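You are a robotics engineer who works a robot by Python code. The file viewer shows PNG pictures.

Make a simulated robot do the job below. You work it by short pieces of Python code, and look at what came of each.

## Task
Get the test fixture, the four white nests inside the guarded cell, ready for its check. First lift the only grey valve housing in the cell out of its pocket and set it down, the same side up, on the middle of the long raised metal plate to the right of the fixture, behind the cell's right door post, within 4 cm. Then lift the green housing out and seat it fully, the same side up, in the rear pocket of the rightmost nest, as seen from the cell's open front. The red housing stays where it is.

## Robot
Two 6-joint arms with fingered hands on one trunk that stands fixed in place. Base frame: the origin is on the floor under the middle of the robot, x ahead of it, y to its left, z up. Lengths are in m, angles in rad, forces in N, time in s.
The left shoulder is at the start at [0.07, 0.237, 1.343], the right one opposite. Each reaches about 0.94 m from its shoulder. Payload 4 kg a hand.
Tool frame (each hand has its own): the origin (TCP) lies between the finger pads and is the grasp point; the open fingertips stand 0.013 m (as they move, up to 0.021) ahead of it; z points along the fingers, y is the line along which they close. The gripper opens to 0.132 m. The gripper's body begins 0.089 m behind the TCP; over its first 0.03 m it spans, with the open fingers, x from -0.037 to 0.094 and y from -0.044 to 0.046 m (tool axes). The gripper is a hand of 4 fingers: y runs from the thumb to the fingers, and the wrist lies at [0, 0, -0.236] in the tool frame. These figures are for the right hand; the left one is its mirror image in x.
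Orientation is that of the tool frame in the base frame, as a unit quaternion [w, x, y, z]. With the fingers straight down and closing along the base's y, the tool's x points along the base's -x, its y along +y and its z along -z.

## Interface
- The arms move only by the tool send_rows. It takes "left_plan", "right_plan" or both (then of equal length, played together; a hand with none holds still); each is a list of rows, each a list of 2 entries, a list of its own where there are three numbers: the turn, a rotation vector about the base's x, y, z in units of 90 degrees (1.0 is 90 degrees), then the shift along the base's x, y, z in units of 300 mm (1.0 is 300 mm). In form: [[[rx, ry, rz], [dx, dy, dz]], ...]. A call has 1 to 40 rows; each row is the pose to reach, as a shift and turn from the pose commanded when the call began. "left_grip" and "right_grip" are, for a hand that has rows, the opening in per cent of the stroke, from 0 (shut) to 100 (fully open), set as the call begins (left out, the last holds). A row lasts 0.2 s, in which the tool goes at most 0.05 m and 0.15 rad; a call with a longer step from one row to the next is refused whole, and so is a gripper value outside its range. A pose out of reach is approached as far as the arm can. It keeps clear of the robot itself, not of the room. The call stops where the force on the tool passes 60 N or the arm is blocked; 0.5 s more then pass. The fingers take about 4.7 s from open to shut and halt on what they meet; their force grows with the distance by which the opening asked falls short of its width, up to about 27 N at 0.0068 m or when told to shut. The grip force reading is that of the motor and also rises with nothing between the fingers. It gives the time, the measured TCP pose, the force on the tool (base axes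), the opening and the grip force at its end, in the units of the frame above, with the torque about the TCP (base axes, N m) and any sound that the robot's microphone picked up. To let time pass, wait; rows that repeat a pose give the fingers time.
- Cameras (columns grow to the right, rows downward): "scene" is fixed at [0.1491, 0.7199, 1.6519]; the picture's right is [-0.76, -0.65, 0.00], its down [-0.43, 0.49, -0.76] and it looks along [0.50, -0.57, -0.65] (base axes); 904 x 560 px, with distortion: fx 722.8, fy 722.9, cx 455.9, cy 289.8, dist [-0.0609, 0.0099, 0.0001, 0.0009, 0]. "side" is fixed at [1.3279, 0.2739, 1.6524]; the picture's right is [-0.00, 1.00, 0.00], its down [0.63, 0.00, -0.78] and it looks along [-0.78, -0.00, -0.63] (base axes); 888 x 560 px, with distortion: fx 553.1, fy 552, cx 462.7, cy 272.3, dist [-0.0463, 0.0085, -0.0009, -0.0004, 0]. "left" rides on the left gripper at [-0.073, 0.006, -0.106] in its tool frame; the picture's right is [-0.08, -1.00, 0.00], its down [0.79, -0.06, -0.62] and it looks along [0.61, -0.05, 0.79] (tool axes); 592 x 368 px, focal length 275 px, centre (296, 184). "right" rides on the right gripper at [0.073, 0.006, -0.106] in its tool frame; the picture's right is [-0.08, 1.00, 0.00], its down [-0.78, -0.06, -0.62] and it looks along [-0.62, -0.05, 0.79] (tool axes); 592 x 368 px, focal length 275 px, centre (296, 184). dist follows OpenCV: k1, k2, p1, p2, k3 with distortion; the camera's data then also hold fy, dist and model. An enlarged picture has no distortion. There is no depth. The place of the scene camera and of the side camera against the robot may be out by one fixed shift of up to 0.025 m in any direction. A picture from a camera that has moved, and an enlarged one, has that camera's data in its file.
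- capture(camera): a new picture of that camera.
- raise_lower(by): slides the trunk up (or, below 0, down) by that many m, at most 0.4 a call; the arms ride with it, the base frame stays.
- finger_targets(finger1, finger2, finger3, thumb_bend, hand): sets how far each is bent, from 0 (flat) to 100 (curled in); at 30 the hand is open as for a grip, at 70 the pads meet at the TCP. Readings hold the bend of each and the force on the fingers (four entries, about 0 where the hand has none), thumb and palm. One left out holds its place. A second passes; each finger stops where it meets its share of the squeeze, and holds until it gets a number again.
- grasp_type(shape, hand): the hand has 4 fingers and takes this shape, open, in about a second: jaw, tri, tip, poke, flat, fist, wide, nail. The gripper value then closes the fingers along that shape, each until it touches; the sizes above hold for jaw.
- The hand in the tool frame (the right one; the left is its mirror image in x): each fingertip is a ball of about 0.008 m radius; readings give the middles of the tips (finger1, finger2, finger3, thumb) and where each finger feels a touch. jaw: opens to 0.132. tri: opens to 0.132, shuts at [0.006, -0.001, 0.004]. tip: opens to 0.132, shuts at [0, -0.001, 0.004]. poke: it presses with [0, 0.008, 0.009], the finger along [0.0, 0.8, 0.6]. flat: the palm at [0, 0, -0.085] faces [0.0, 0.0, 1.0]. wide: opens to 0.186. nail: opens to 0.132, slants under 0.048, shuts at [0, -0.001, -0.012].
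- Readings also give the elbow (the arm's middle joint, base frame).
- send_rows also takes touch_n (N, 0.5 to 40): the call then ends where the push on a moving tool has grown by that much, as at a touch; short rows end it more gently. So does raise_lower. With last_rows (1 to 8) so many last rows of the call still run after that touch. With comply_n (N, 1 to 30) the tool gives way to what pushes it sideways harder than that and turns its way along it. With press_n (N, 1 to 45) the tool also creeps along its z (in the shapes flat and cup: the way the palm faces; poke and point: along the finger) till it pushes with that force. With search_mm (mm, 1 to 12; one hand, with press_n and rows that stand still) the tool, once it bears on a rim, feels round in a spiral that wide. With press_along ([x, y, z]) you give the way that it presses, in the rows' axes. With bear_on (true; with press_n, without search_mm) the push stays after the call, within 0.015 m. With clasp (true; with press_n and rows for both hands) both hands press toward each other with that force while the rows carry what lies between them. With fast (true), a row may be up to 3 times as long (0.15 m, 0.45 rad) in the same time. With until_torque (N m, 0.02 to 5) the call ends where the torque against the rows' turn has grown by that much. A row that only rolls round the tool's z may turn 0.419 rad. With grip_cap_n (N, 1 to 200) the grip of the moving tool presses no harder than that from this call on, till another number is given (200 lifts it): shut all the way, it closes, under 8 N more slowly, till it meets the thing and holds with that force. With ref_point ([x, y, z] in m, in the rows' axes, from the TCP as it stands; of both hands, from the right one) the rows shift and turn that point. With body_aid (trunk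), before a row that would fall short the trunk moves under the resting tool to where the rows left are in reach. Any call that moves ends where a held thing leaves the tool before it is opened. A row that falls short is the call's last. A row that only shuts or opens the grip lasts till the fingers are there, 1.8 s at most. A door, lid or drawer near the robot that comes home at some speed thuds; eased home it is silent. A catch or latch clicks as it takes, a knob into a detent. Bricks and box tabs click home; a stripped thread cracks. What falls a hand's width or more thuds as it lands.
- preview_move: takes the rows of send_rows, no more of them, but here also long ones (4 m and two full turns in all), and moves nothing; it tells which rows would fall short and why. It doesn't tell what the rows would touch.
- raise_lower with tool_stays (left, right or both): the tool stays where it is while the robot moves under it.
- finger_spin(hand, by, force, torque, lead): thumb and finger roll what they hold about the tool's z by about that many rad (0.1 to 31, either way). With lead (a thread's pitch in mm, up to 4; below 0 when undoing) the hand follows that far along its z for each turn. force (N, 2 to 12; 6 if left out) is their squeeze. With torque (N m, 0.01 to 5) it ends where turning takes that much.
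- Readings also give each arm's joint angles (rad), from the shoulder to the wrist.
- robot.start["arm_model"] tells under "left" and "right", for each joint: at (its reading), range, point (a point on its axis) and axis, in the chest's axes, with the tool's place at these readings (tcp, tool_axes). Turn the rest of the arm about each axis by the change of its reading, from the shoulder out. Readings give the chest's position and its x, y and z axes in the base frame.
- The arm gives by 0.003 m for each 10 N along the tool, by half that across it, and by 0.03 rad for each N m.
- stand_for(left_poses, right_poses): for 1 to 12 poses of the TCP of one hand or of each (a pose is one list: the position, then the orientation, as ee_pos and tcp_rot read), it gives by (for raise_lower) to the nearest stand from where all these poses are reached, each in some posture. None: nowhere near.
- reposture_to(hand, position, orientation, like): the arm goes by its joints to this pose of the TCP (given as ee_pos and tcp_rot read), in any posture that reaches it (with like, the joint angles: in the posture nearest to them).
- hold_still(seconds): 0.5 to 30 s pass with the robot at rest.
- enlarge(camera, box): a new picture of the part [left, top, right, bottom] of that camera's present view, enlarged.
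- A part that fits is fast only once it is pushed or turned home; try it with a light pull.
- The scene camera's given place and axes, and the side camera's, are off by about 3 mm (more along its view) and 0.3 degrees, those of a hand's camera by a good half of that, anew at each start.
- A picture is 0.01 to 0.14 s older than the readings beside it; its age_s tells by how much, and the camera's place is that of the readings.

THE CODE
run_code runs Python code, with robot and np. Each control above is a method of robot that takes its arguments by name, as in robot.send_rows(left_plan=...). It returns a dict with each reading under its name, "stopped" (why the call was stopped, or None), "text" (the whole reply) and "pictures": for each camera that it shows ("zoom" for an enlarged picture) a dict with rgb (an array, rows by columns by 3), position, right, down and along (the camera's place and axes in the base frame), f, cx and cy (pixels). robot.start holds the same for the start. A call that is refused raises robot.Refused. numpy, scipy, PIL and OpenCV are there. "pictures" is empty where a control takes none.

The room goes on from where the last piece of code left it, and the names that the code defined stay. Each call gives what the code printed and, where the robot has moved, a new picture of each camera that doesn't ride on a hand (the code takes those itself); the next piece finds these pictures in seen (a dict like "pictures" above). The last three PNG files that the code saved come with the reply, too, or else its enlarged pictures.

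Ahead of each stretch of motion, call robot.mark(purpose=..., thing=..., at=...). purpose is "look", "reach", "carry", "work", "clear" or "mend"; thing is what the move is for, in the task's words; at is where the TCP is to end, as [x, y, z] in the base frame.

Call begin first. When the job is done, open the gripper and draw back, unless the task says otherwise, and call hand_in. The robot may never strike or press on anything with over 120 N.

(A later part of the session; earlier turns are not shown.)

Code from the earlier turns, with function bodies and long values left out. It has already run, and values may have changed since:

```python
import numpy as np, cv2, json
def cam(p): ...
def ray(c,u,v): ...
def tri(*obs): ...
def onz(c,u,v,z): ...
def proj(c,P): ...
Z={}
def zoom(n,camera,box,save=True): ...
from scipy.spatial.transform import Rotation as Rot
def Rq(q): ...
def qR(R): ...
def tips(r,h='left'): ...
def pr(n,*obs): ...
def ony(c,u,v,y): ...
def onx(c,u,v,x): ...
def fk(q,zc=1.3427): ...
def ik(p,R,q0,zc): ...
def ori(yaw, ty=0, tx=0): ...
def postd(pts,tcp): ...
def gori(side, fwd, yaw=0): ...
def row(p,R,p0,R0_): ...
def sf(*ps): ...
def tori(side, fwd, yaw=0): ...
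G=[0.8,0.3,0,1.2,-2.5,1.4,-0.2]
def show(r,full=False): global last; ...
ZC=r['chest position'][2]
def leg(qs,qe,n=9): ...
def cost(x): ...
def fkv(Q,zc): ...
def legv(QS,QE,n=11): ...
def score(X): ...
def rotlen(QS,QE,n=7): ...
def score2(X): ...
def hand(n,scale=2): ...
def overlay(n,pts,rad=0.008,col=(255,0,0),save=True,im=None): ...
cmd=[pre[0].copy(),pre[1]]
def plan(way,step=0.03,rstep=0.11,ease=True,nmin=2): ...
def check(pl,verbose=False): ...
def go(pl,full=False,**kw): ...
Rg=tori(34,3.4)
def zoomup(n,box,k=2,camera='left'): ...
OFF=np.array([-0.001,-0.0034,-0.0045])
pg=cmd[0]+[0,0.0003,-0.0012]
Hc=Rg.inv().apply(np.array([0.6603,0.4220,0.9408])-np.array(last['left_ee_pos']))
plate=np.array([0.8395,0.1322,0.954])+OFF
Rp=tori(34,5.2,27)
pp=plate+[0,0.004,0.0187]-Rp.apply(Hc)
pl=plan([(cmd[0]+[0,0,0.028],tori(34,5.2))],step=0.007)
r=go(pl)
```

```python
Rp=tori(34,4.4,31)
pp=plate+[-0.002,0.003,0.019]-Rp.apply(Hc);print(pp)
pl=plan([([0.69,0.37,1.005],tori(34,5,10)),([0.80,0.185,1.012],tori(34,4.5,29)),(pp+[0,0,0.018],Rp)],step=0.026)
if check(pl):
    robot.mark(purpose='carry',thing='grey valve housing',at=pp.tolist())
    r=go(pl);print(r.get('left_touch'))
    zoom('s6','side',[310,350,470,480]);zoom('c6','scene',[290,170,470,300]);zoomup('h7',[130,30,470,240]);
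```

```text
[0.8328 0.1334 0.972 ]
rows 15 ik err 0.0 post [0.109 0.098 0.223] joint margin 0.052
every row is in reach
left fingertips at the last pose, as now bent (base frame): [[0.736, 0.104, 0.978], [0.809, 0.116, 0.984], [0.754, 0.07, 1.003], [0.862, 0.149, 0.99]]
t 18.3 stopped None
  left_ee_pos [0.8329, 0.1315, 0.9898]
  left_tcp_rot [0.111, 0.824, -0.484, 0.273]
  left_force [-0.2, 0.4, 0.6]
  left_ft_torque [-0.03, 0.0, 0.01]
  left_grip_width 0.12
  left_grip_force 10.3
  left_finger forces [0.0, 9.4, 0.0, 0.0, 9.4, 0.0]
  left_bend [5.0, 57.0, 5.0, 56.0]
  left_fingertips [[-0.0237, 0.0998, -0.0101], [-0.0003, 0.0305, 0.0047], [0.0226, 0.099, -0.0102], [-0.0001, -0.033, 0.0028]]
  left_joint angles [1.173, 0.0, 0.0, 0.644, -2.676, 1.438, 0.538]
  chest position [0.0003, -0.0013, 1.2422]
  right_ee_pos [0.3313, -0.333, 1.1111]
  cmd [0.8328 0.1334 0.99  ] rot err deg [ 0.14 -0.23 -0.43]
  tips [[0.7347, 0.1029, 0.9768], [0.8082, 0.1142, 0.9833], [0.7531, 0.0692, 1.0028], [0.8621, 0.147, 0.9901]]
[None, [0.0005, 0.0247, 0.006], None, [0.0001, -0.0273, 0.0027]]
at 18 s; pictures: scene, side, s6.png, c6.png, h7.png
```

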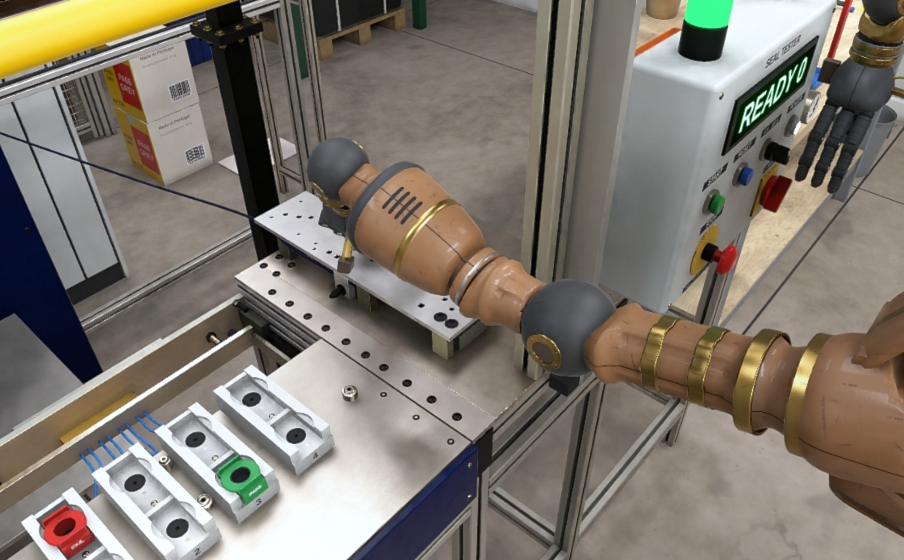

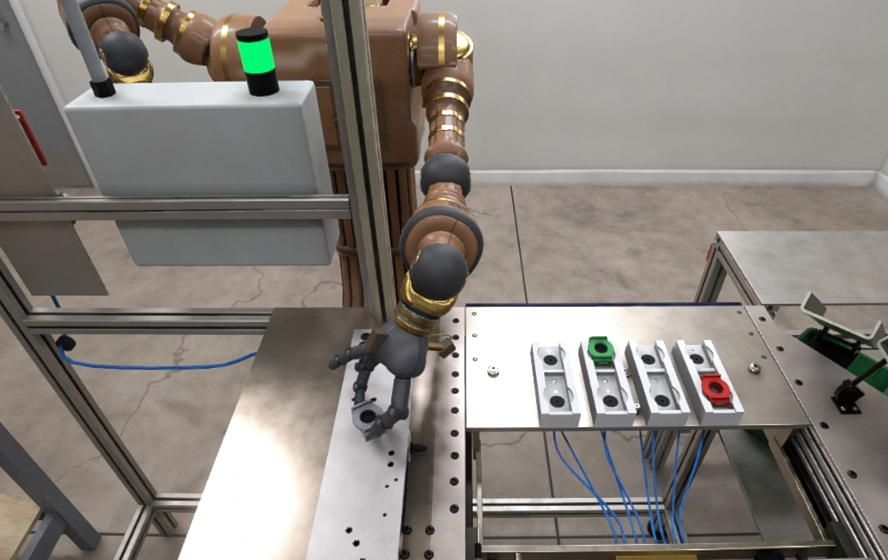

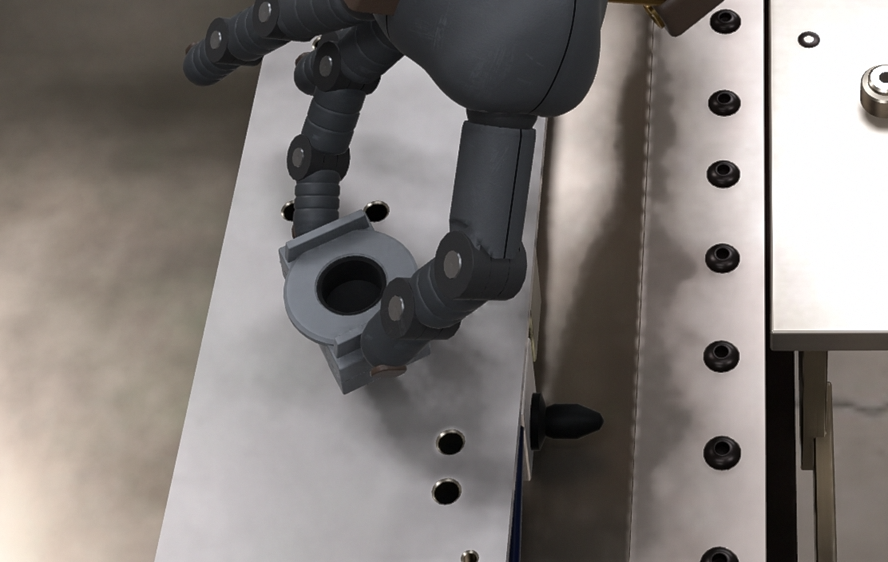

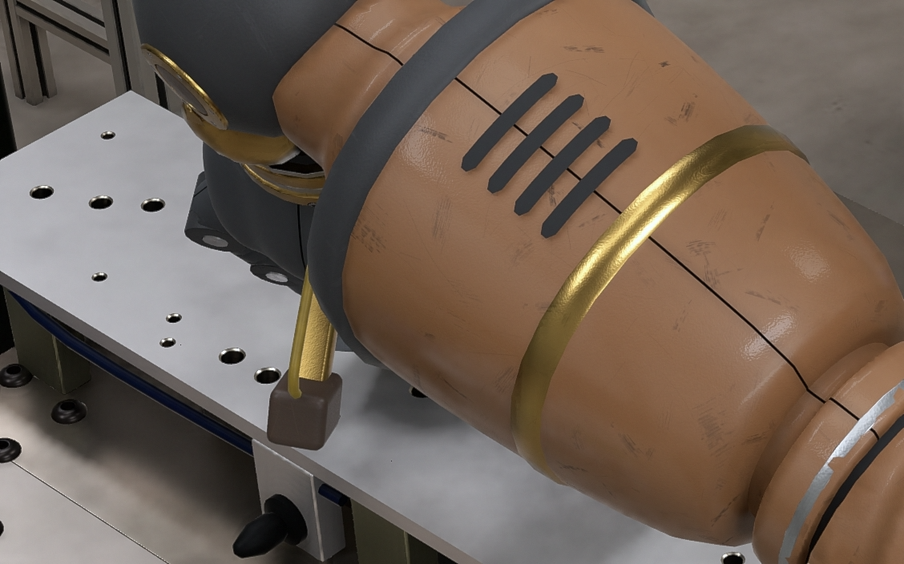

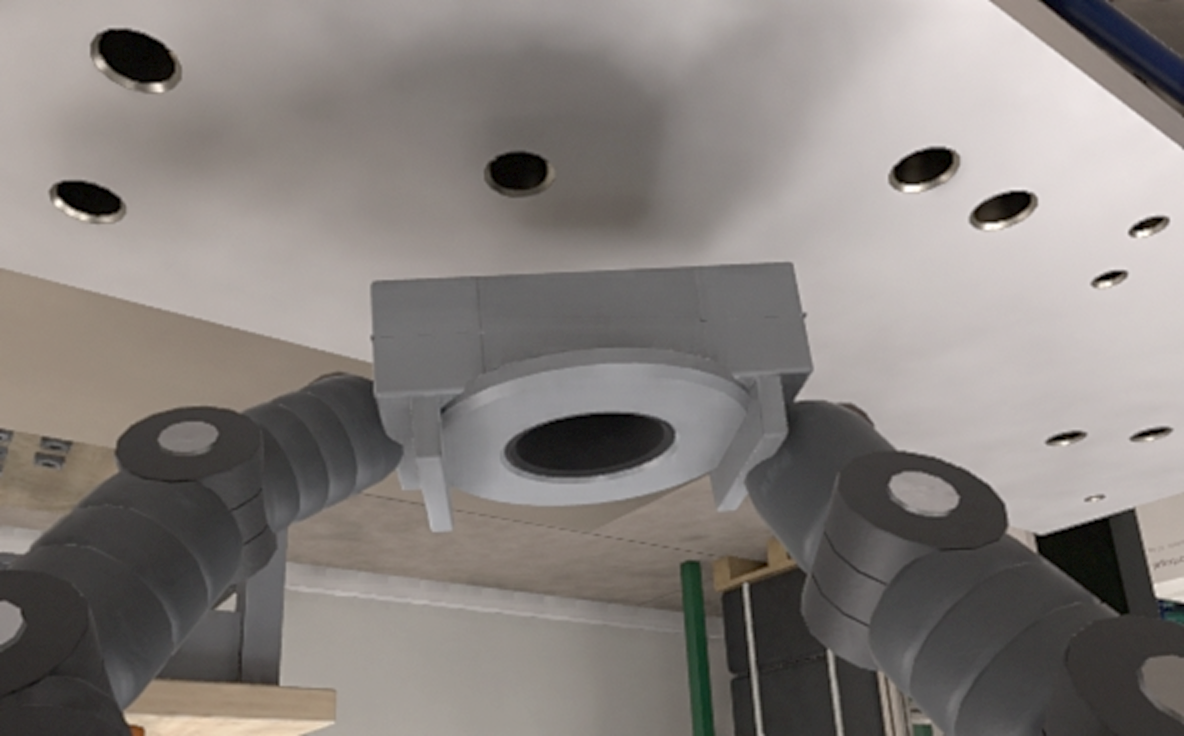

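```python
p_=cmd[0].copy()
pl=[(p_-[0,0,d],Rp) for d in (0.004,0.008,0.012,0.014,0.016,0.0175,0.019,0.0205,0.022,0.0235)]
r=go(pl,touch_n=2.0);print(r.get('left_touch'));print([l for l in r['text'].split('\n') if not l.startswith(('left_','right_'))])
zoom('s7','side',[310,350,470,480]);hand('h8');
```

```text
t 20.4 stopped stopped in row 8 (left hand): the force on the tool changed by as much as was asked; the commanded pose now lies on the row's line, as far along as the tool got
  left_ee_pos [0.832, 0.1332, 0.9714]
  left_tcp_rot [0.112, 0.825, -0.482, 0.271]
  left_force [-0.8, 0.1, 0.8]
  left_ft_torque [0.03, -0.02, 0.04]
  left_grip_width 0.1199
  left_grip_force 10.0
  left_finger forces [0.0, 9.5, 0.1, 0.1, 10.6, 0.0]
  left_bend [5.0, 57.0, 5.0, 56.0]
  left_fingertips [[-0.0237, 0.0998, -0.0101], [-0.0003, 0.0305, 0.0047], [0.0226, 0.099, -0.0102], [-0.0001, -0.033, 0.0028]]
  left_joint angles [1.155, 0.005, 0.0, 0.623, -2.667, 1.407, 0.522]
  chest position [0.0001, -0.0013, 1.2422]
  right_ee_pos [0.3284, -0.3329, 1.1104]
  cmd [0.832  0.1332 0.9714] rot err deg [ 0.1   0.07 -0.24]
  tips [[0.7339, 0.1043, 0.959], [0.8073, 0.1158, 0.965], [0.7525, 0.0707, 0.9848], [0.8612, 0.1488, 0.9716]]
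[None, [0.0005, 0.0242, 0.0056], None, [-0.0014, -0.0272, 0.0039]]
['time: 20.4', "left joints allow a turn about the tool's z of: [3.491, -2.443]", 'trunk travel left (down, up): [-0.725, 0.215]', 'chest position: [0.0001, -0.0013, 1.2422]', 'chest axes: [[1.0, -0.0004, -0.0003], [0.0004, 1.0, 0.0006], [0.0003, -0.0006, 1.0]]', "stopped in row 8 (left hand): the force on the tool changed by as much as was asked; the commanded pose now lies on the row's line, as far along as the tool got"]
at 20 s; pictures: scene, side, s7.png, h8.png
```

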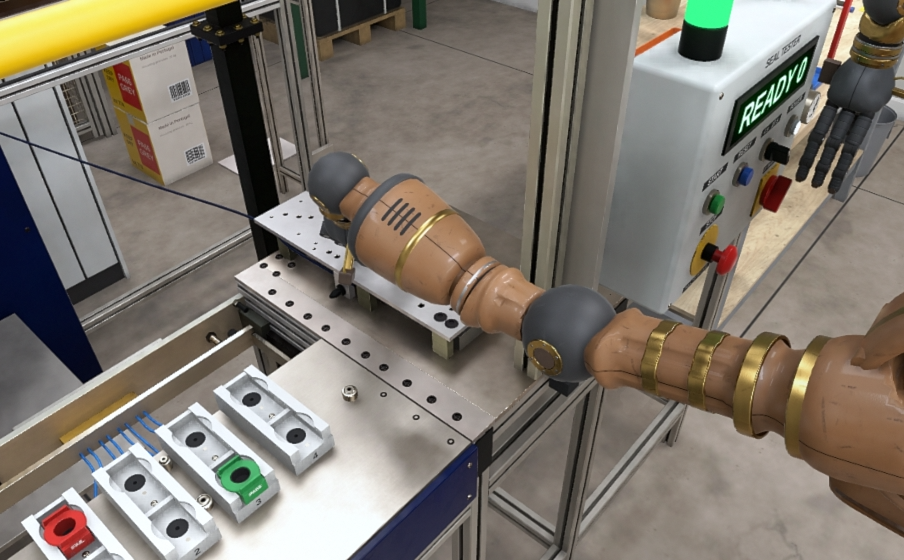

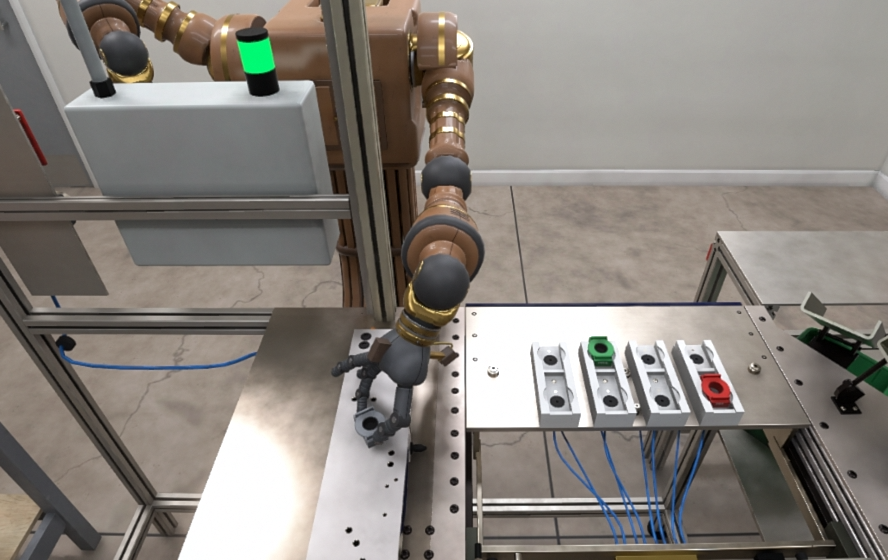

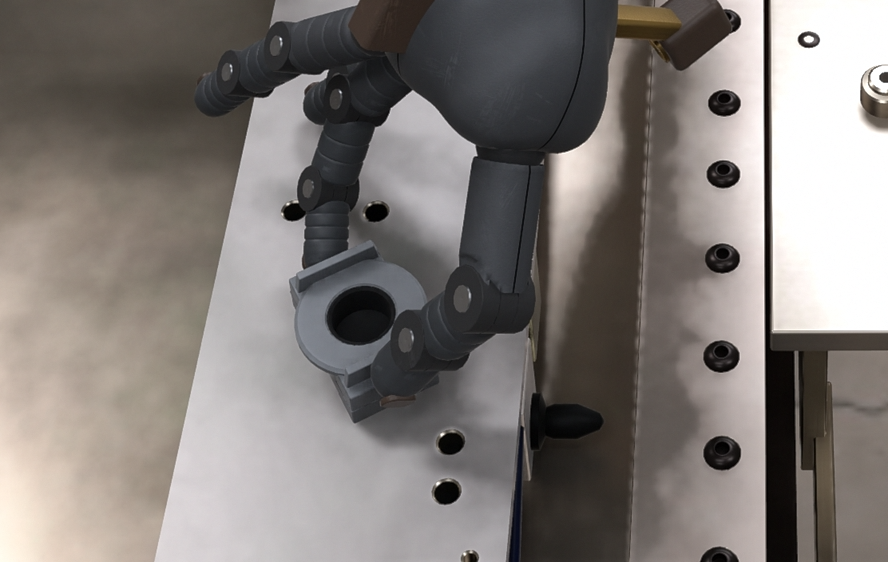

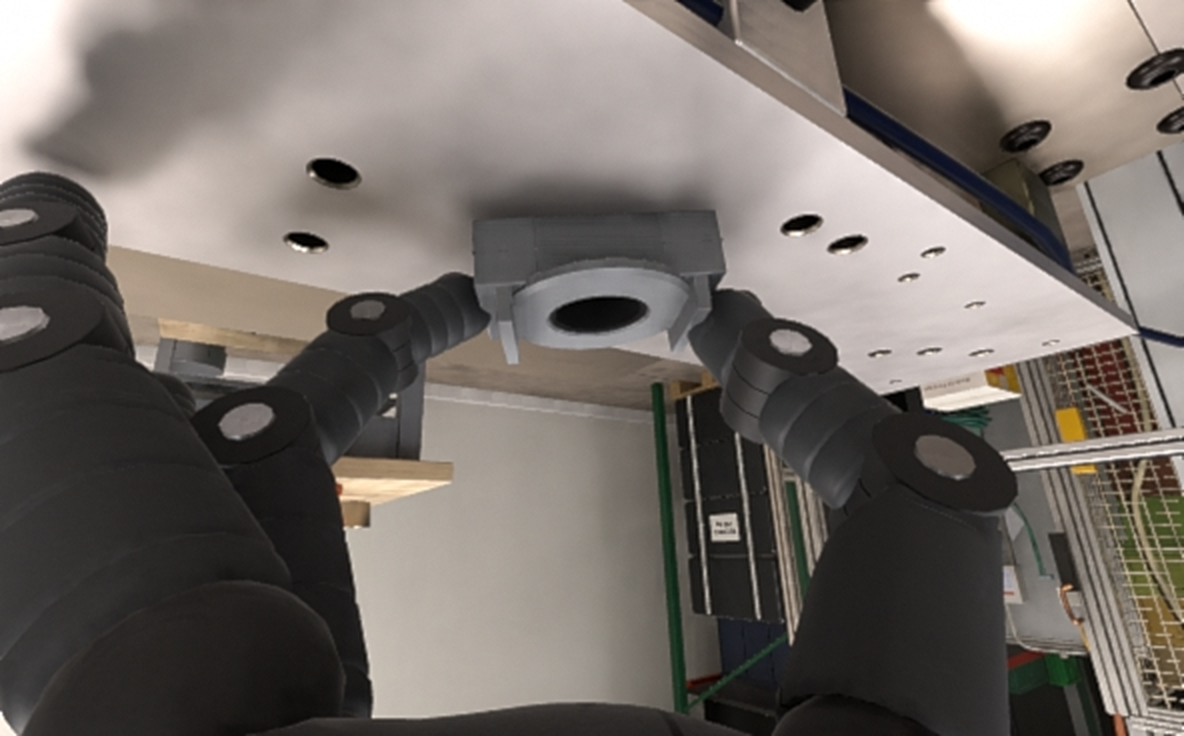

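```python
cmd[0]=np.array([p_[0],p_[1],0.9714])
robot.mark(purpose='clear',thing='grey valve housing',at=(cmd[0]+[-0.004,0.006,0.04]).tolist())
r=robot.finger_targets(finger2=50,thumb_bend=49,hand='left');show(r);print([l for l in r['text'].split('\n') if not l.startswith(('left_','right_'))])
zoom('s8','side',[310,350,470,480]);hand('h9');
```

```text
t 21.7 stopped None
  left_ee_pos [0.8319, 0.1332, 0.9712]
  left_tcp_rot [0.113, 0.825, -0.482, 0.271]
  left_force [0.5, -0.9, -1.5]
  left_ft_torque [-0.01, -0.02, 0.03]
  left_grip_width 0.1362
  left_grip_force 0.1
  left_finger forces [0.1, 0.1, 0.0, 0.1, 0.1, 0.0]
  left_bend [0.0, 50.0, 1.0, 49.0]
  left_fingertips [[-0.0225, 0.1047, -0.0136], [-0.0001, 0.0415, 0.005], [0.0233, 0.1013, -0.012], [-0.0007, -0.0458, 0.0039]]
  left_joint angles [1.157, 0.005, 0.0, 0.62, -2.667, 1.408, 0.522]
  chest position [-0.001, -0.0004, 1.2418]
  right_ee_pos [0.3309, -0.3325, 1.112]
['time: 21.7', 'trunk travel left (down, up): [-0.725, 0.215]', 'chest position: [-0.001, -0.0004, 1.2418]', 'chest axes: [[1.0, -0.0004, -0.0003], [0.0004, 1.0, 0.0], [0.0003, 0.0, 1.0]]']
at 22 s; pictures: scene, side, s8.png, h9.png
```

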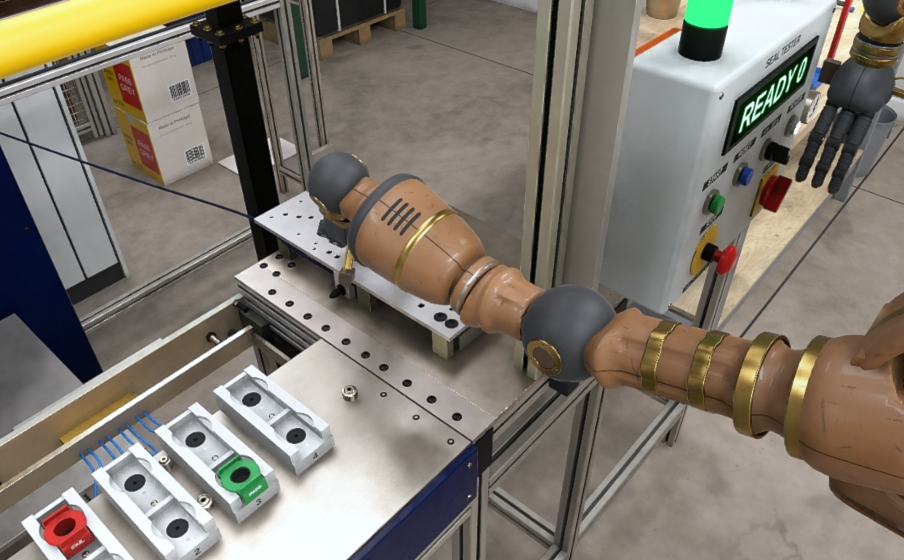

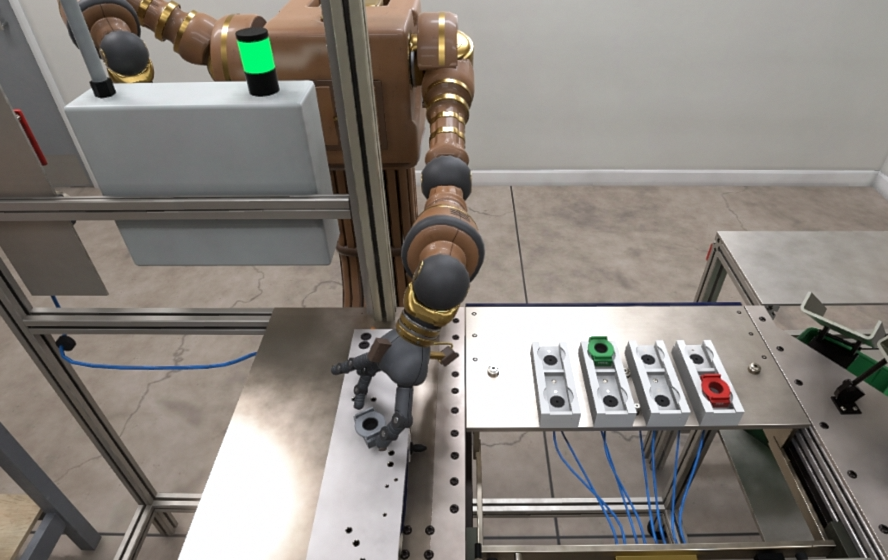

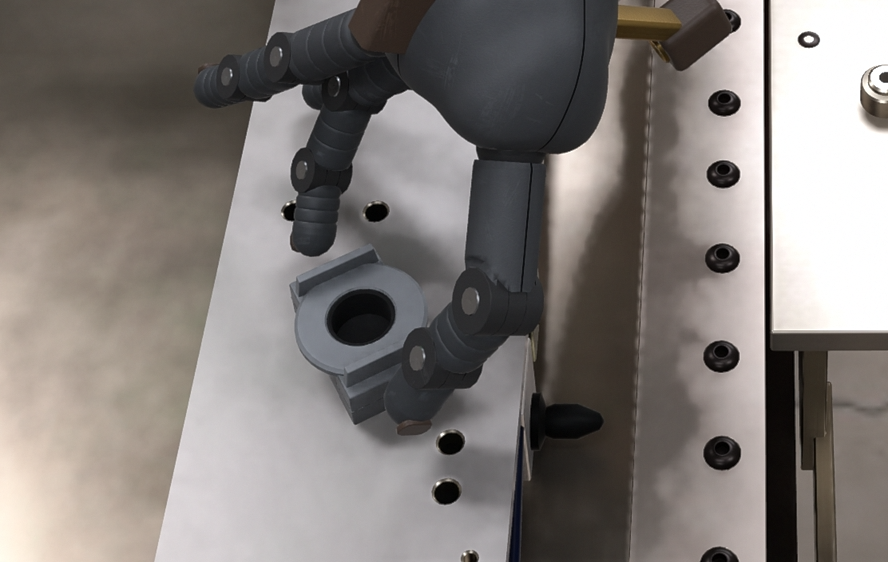

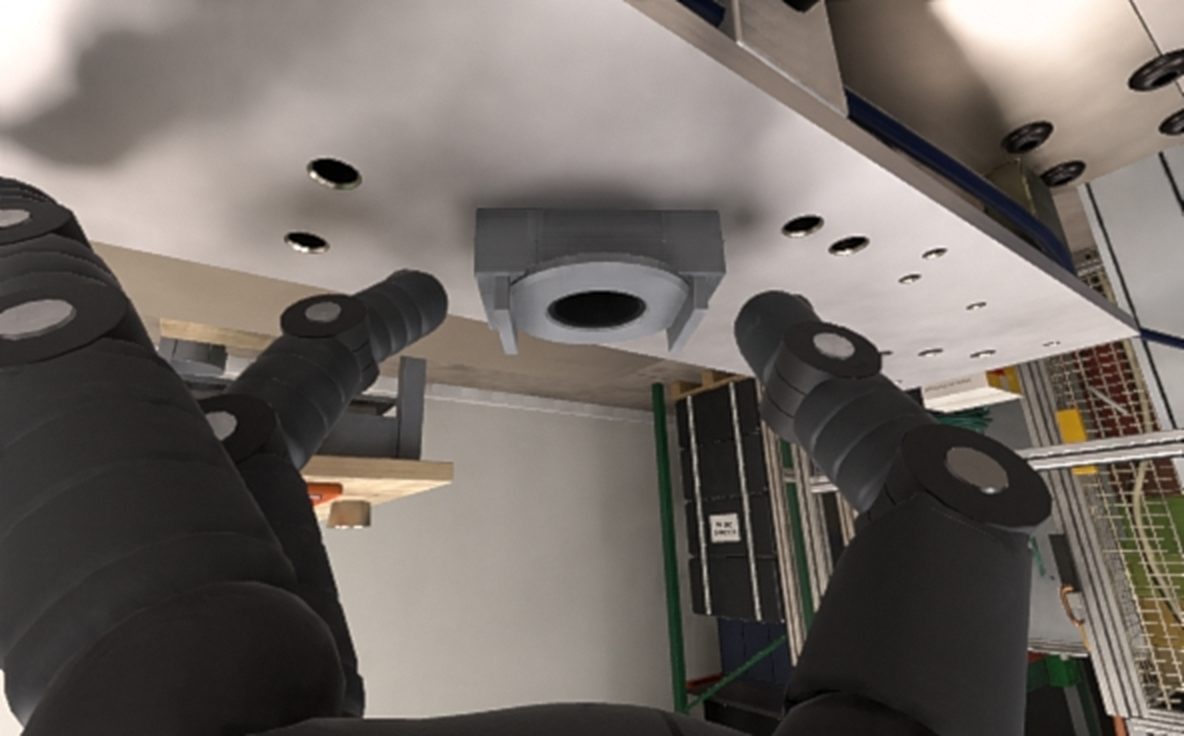

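```python
Rn=gori(10,7.5)
green=np.array([0.6621,0.5126,0.9453])+OFF
fin_goal=np.array([0.6903,green[1],0.9448])
pn=fin_goal-Rn.apply([0,0.0305,0.0047]);print(pn,pn+Rn.apply([0,-0.033,0.0028]))
def rolled(side,fwd,yaw,deg): return tori(side,fwd,yaw)*Rot.from_euler('z',deg,degrees=True)
pl1=plan([(cmd[0]+[-0.006,0.012,0.036],Rp)],step=0.014)
keep=list(cmd);cmd[0],cmd[1]=pl1[-1]
pl2=plan([([0.78,0.23,1.035],rolled(25,8,22,-25)),([0.715,0.37,1.035],rolled(15,10,10,-100)),([0.665,0.495,1.005],rolled(10,8,0,-172)),(pn+[0,0,0.028],Rn)],step=0.035,rstep=0.135)
cmd[0],cmd[1]=keep
pl=pl1+pl2
check(pl,True)
for p,R in pl: 
    H=p+R.apply(np.array(last['left_fingertips']));i=H[:,2].argmin();print(H[i].round(3),end=' ')
```

```text
[0.6595 0.51   0.9454] [0.6271 0.5095 0.9384]
[0.832 0.135 0.977] [ 1.16  0.01  0.    0.63 -2.67  1.42  0.53] 0.0
[0.83  0.139 0.989] [ 1.16  0.01  0.    0.67 -2.67  1.46  0.54] 0.0
[0.828 0.143 1.001] [ 1.16  0.02  0.    0.7  -2.66  1.49  0.55] 0.0
[0.827 0.145 1.007] [ 1.16  0.02  0.    0.72 -2.66  1.5   0.56] 0.0
[0.818 0.161 1.014] [ 1.14  0.04  0.    0.79 -2.67  1.57  0.62] 0.0
[0.801 0.192 1.026] [ 1.12  0.08  0.    0.89 -2.68  1.67  0.72] 0.0
[0.786 0.219 1.034] [ 1.11  0.12  0.    0.95 -2.69  1.76  0.81] 0.0
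[0.774 0.241 1.035] [ 1.09  0.15  0.    0.99 -2.68  1.81  0.91] 0.0
[0.765 0.261 1.035] [ 1.07  0.18  0.    1.04 -2.67  1.84  1.03] 0.0
[0.756 0.279 1.035] [ 1.05  0.21  0.    1.08 -2.66  1.87  1.16] 0.0
[0.748 0.295 1.035] [ 1.04  0.24  0.    1.11 -2.66  1.89  1.28] 0.0
[0.741 0.311 1.035] [ 1.03  0.26  0.    1.12 -2.65  1.91  1.4 ] 0.0
[0.734 0.326 1.035] [ 1.02  0.29  0.    1.13 -2.65  1.93  1.51] 0.0
[0.728 0.34  1.035] [ 1.02  0.31  0.    1.14 -2.64  1.95  1.63] 0.0
[0.721 0.355 1.035] [ 1.02  0.33  0.    1.14 -2.64  1.96  1.74] 0.0
[0.715 0.37  1.035] [ 1.02  0.36  0.    1.13 -2.63  1.98  1.86] 0.0
[0.708 0.386 1.035] [ 1.01  0.39  0.    1.14 -2.62  1.99  1.97] 0.0
[0.702 0.401 1.034] [ 1.01  0.41  0.    1.14 -2.61  2.    2.09] 0.0
[0.696 0.416 1.032] [ 1.    0.44  0.    1.14 -2.6   2.    2.2 ] 0.0
[0.69  0.431 1.029] [ 0.99  0.47  0.    1.13 -2.59  2.    2.31] 0.0
[0.684 0.446 1.025] [ 0.99  0.49  0.    1.12 -2.58  2.    2.42] 0.0
[0.678 0.46  1.021] [ 0.98  0.52  0.    1.1  -2.57  2.    2.53] 0.0
[0.673 0.475 1.015] [ 0.98  0.54  0.    1.08 -2.57  1.99  2.63] 0.0
[0.667 0.489 1.008] [ 0.97  0.56  0.    1.06 -2.56  1.99  2.74] 0.0
[0.662 0.503 0.991] [ 0.95  0.58  0.    1.03 -2.55  1.96  2.84] 0.0
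[0.659 0.51  0.973] [ 0.93  0.59  0.    1.01 -2.55  1.92  2.89] 0.0
rows 26 ik err 0.0 post [0.111 0.099 0.223] joint margin 0.004
every row is in reach
left fingertips at the last pose, as now bent (base frame): [[0.76, 0.49, 1.004], [0.701, 0.509, 0.974], [0.76, 0.535, 0.995], [0.615, 0.509, 0.964]]
[0.729 0.104 0.968] [0.727 0.108 0.98 ] [0.725 0.112 0.992] [0.724 0.114 0.998] [0.785 0.136 1.007] [0.769 0.164 1.021] [0.82  0.249 1.029] [0.805 0.274 1.028] [0.791 0.297 1.026] [0.778 0.318 1.024] [0.764 0.336 1.023] [0.751 0.353 1.021] [0.739 0.369 1.02 ] [0.726 0.383 1.019] [0.714 0.397 1.019] [0.702 0.411 1.018] [0.69  0.424 1.018] [0.678 0.436 1.017] [0.667 0.448 1.015] [0.657 0.459 1.013] [0.647 0.469 1.01 ] [0.639 0.479 1.007] [0.631 0.488 1.002] [0.623 0.496 0.997] [0.617 0.505 0.981] [0.615 0.509 0.964]
at 22 s; pictures: scene, side
```

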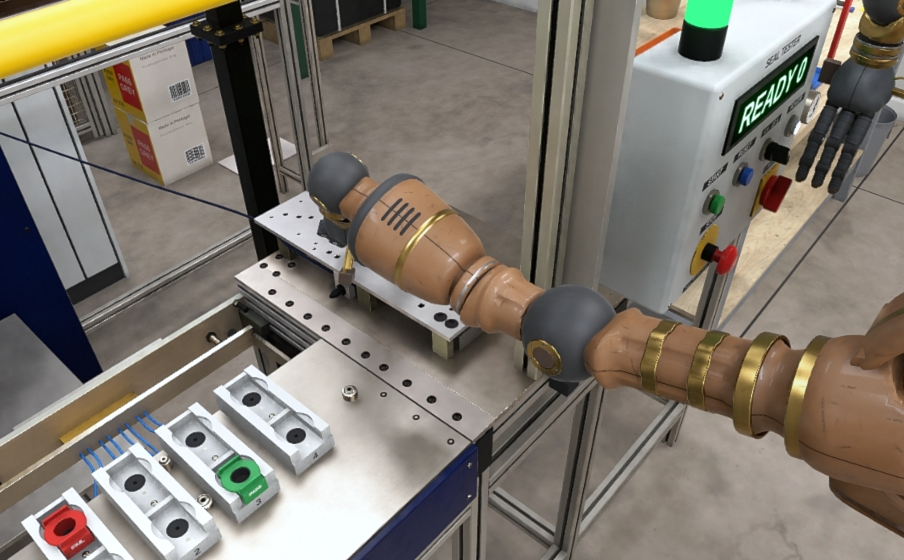

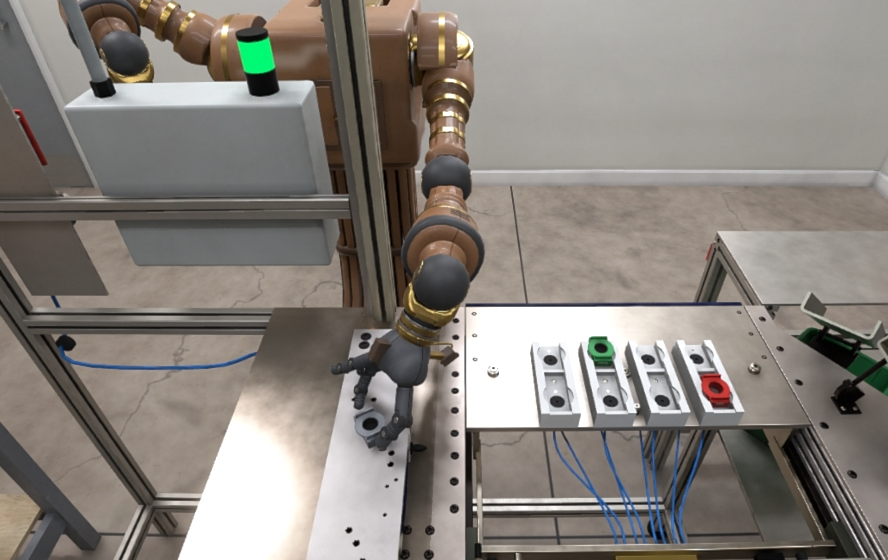

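```python
robot.mark(purpose='clear',thing='grey valve housing',at=pl1[-1][0].tolist())
r=go(pl1)
pl2=plan([([0.78,0.23,1.02],rolled(25,8,22,-25)),([0.715,0.37,1.016],rolled(15,11,10,-100)),([0.665,0.495,0.997],rolled(10,9,0,-172)),(pn+[0,0,0.028],Rn)],step=0.035,rstep=0.135)
if not r['stopped'] and check(pl2):
    robot.mark(purpose='reach',thing='green housing',at=pn.tolist())
    r=go(pl2,left_grip=51);print(r['left_shape'])
    zoom('s9','side',[550,290,670,390],False);overlay('s9',tips(last))
    zoomup('h10',[130,30,470,240]);overlay('h10',tips(last)[[1,3]]);zoom('c9','scene',[230,170,530,380])
```

```text
t 23.0 stopped None
  left_ee_pos [0.8262, 0.1453, 1.0074]
  left_tcp_rot [0.113, 0.825, -0.482, 0.271]
  left_force [0.3, -0.5, 0.1]
  left_ft_torque [0.01, 0.0, -0.04]
  left_grip_width 0.1389
  left_grip_force 0.0
  left_finger forces [0.0, 0.1, 0.1, 0.1, 0.0, 0.0]
  left_bend [0.0, 50.0, 0.0, 49.0]
  left_fingertips [[-0.023, 0.1056, -0.016], [-0.0001, 0.0415, 0.005], [0.0233, 0.1013, -0.012], [-0.0007, -0.0458, 0.0039]]
  left_joint angles [1.157, 0.023, 0.0, 0.724, -2.658, 1.508, 0.557]
  chest position [-0.0007, -0.0005, 1.2417]
  right_ee_pos [0.3309, -0.3328, 1.1119]
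  cmd [0.8268 0.1454 1.0074] rot err deg [ 0.01  0.13 -0.27]
  tips [[0.7213, 0.1156, 0.9999], [0.7923, 0.122, 1.0001], [0.7443, 0.082, 1.0227], [0.8665, 0.1674, 1.0072]]
rows 22 ik err 0.0 post [0.123 0.114 0.224] joint margin 0.041
every row is in reach
left fingertips at the last pose, as now bent (base frame): [[0.762, 0.49, 1.007], [0.701, 0.509, 0.974], [0.76, 0.535, 0.995], [0.615, 0.509, 0.964]]
t 27.9 stopped None
  left_ee_pos [0.6592, 0.511, 0.9736]
  left_tcp_rot [0.107, 0.707, 0.699, -0.013]
  left_force [0.0, 0.3, 0.1]
  left_ft_torque [-0.01, 0.0, -0.05]
  left_grip_width 0.0679
  left_grip_force 0.1
  left_finger forces [0.0, 0.0, 0.0, 0.0, 0.0, 0.0]
  left_bend [2.0, 50.0, 1.0, 49.0]
  left_fingertips [[-0.0228, 0.1011, -0.0107], [-0.0001, 0.0415, 0.005], [0.0241, 0.1018, -0.0111], [-0.0003, -0.0442, 0.0043]]
  left_joint angles [0.925, 0.592, 0.0, 1.016, -2.545, 1.923, 2.885]
  chest position [-0.001, -0.0001, 1.2418]
  right_ee_pos [0.3296, -0.3316, 1.1106]
  cmd [0.6595 0.51   0.9734] rot err deg [ 0.24 -0.15  0.03]
  tips [[0.7575, 0.4903, 1.0013], [0.701, 0.5101, 0.9743], [0.7592, 0.5366, 0.9939], [0.616, 0.51, 0.9636]]
tip
s9 [403.5 436.1] 28.8
s9 [417.8 352. ] 26.9
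s9 [566.5 458.6] 28.7
s9 [359.1 178.4] 24.9
h10 [275.4 446.3] 58.6
h10 [893.2 487.6] 57.1
at 28 s; pictures: scene, side, s9.png, h10.png, c9.png
```

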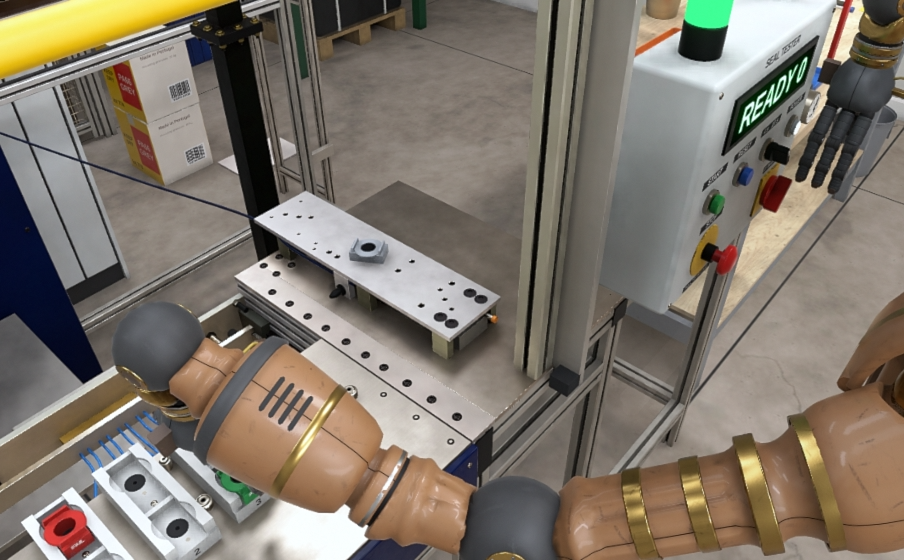

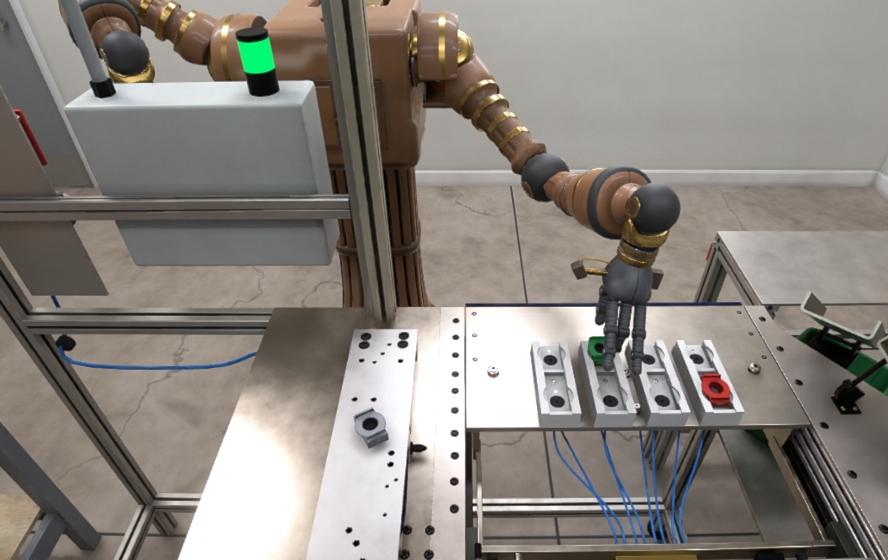

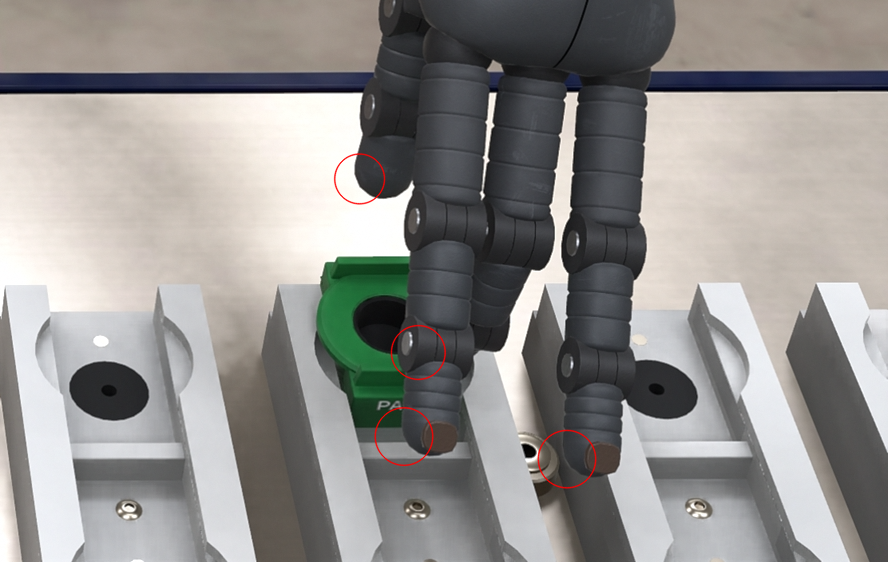

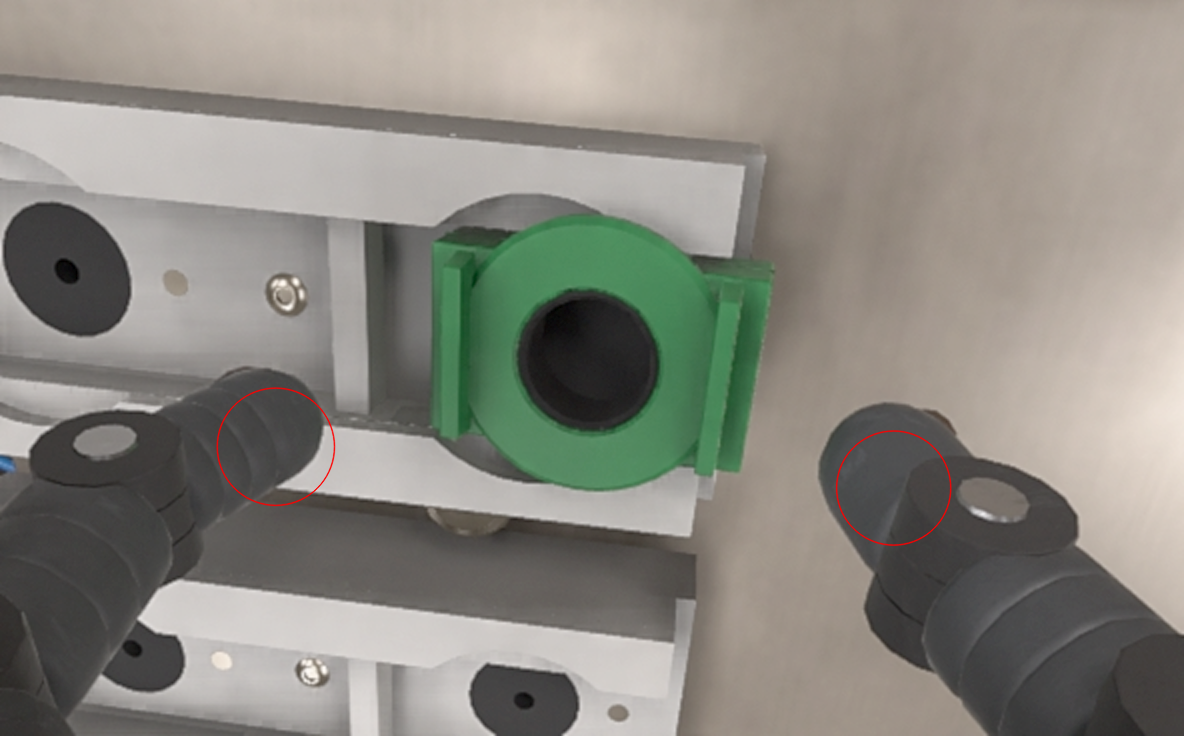

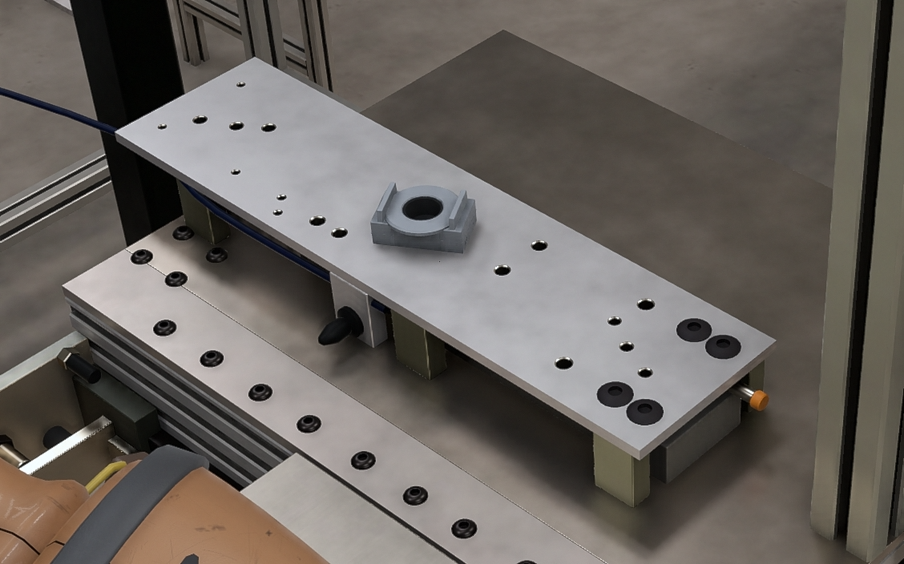

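```python
def hc(n):
    c=cam(Z[n]);c['position']=c['position']+0.0012*c['right']+0.0027*c['down'];return c
print('green',onz(hc('h10'),588,360,0.9408),'expected',green)
print('pad',onz(hc('h10'),66,270,0.9215),np.array([0.7623,0.5124,0.926])+OFF)
print('ribs',[onz(hc('h10'),*uv,z) for uv,z in (((443,266),0.9452),((440,436),0.9452),((739,303),0.9488),((713,475),0.9488))])
print('side',onz(Z['z6'],671,219,0.9453),onz(Z['s9'],383,170,0.9636+0.0045)-tips(last)[3])
print('grey',onz(Z['c9'],422,208,0.956+0.0173),'plate middle',np.mean([onz(Z['z4'],*uv,0.956) for uv in [(776,340),(641,452),(115,132),(254,57)]],0))
```

```text
green [0.6607 0.5064 0.9408] expected [0.6611 0.5092 0.9408]
pad [0.7615 0.5063 0.9215] [0.7613 0.509  0.9215]
ribs [array([0.6838, 0.4927, 0.9452]), array([0.684 , 0.5208, 0.9452]), array([0.6386, 0.4927, 0.9488]), array([0.6384, 0.5204, 0.9488])]
side [0.6626 0.5139 0.9453] [0.0008 0.0068 0.0045]
grey [0.8368 0.1329 0.9733] plate middle [0.8386 0.1319 0.956 ]
at 28 s; pictures: none, as the robot has not moved
```

```python
pn=pn+[-0.0003,-0.0026,0]
robot.mark(purpose='reach',thing='green housing',at=pn.tolist())
r=go(plan([(pn,Rn)],step=0.006),touch_n=4)
zoom('s10','side',[560,300,660,390]);zoomup('h11',[170,60,430,220]);zoom('c10','scene',[200,440,290,520]);
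```

```text
t 29.9 stopped None
  left_ee_pos [0.6576, 0.5075, 0.945]
  left_tcp_rot [0.107, 0.707, 0.699, -0.014]
  left_force [-0.3, -0.9, 0.5]
  left_ft_torque [0.0, 0.02, 0.0]
  left_grip_width 0.0679
  left_grip_force 0.0
  left_finger forces [0.0, 0.1, 0.1, 0.0, 0.0, 0.0]
  left_bend [2.0, 50.0, 1.0, 49.0]
  left_fingertips [[-0.0228, 0.1011, -0.0107], [-0.0001, 0.0415, 0.005], [0.0241, 0.1018, -0.0111], [-0.0003, -0.0442, 0.0043]]
  left_joint angles [0.878, 0.585, 0.0, 1.011, -2.538, 1.873, 2.883]
  chest position [-0.0019, -0.0004, 1.242]
  right_ee_pos [0.3268, -0.3306, 1.1124]
  cmd [0.6592 0.5074 0.9454] rot err deg [ 0.16 -0.07  0.02]
  tips [[0.7559, 0.4869, 0.9726], [0.6994, 0.5065, 0.9456], [0.7576, 0.5331, 0.9652], [0.6143, 0.5065, 0.935]]
at 30 s; pictures: scene, side, s10.png, h11.png, c10.png
```

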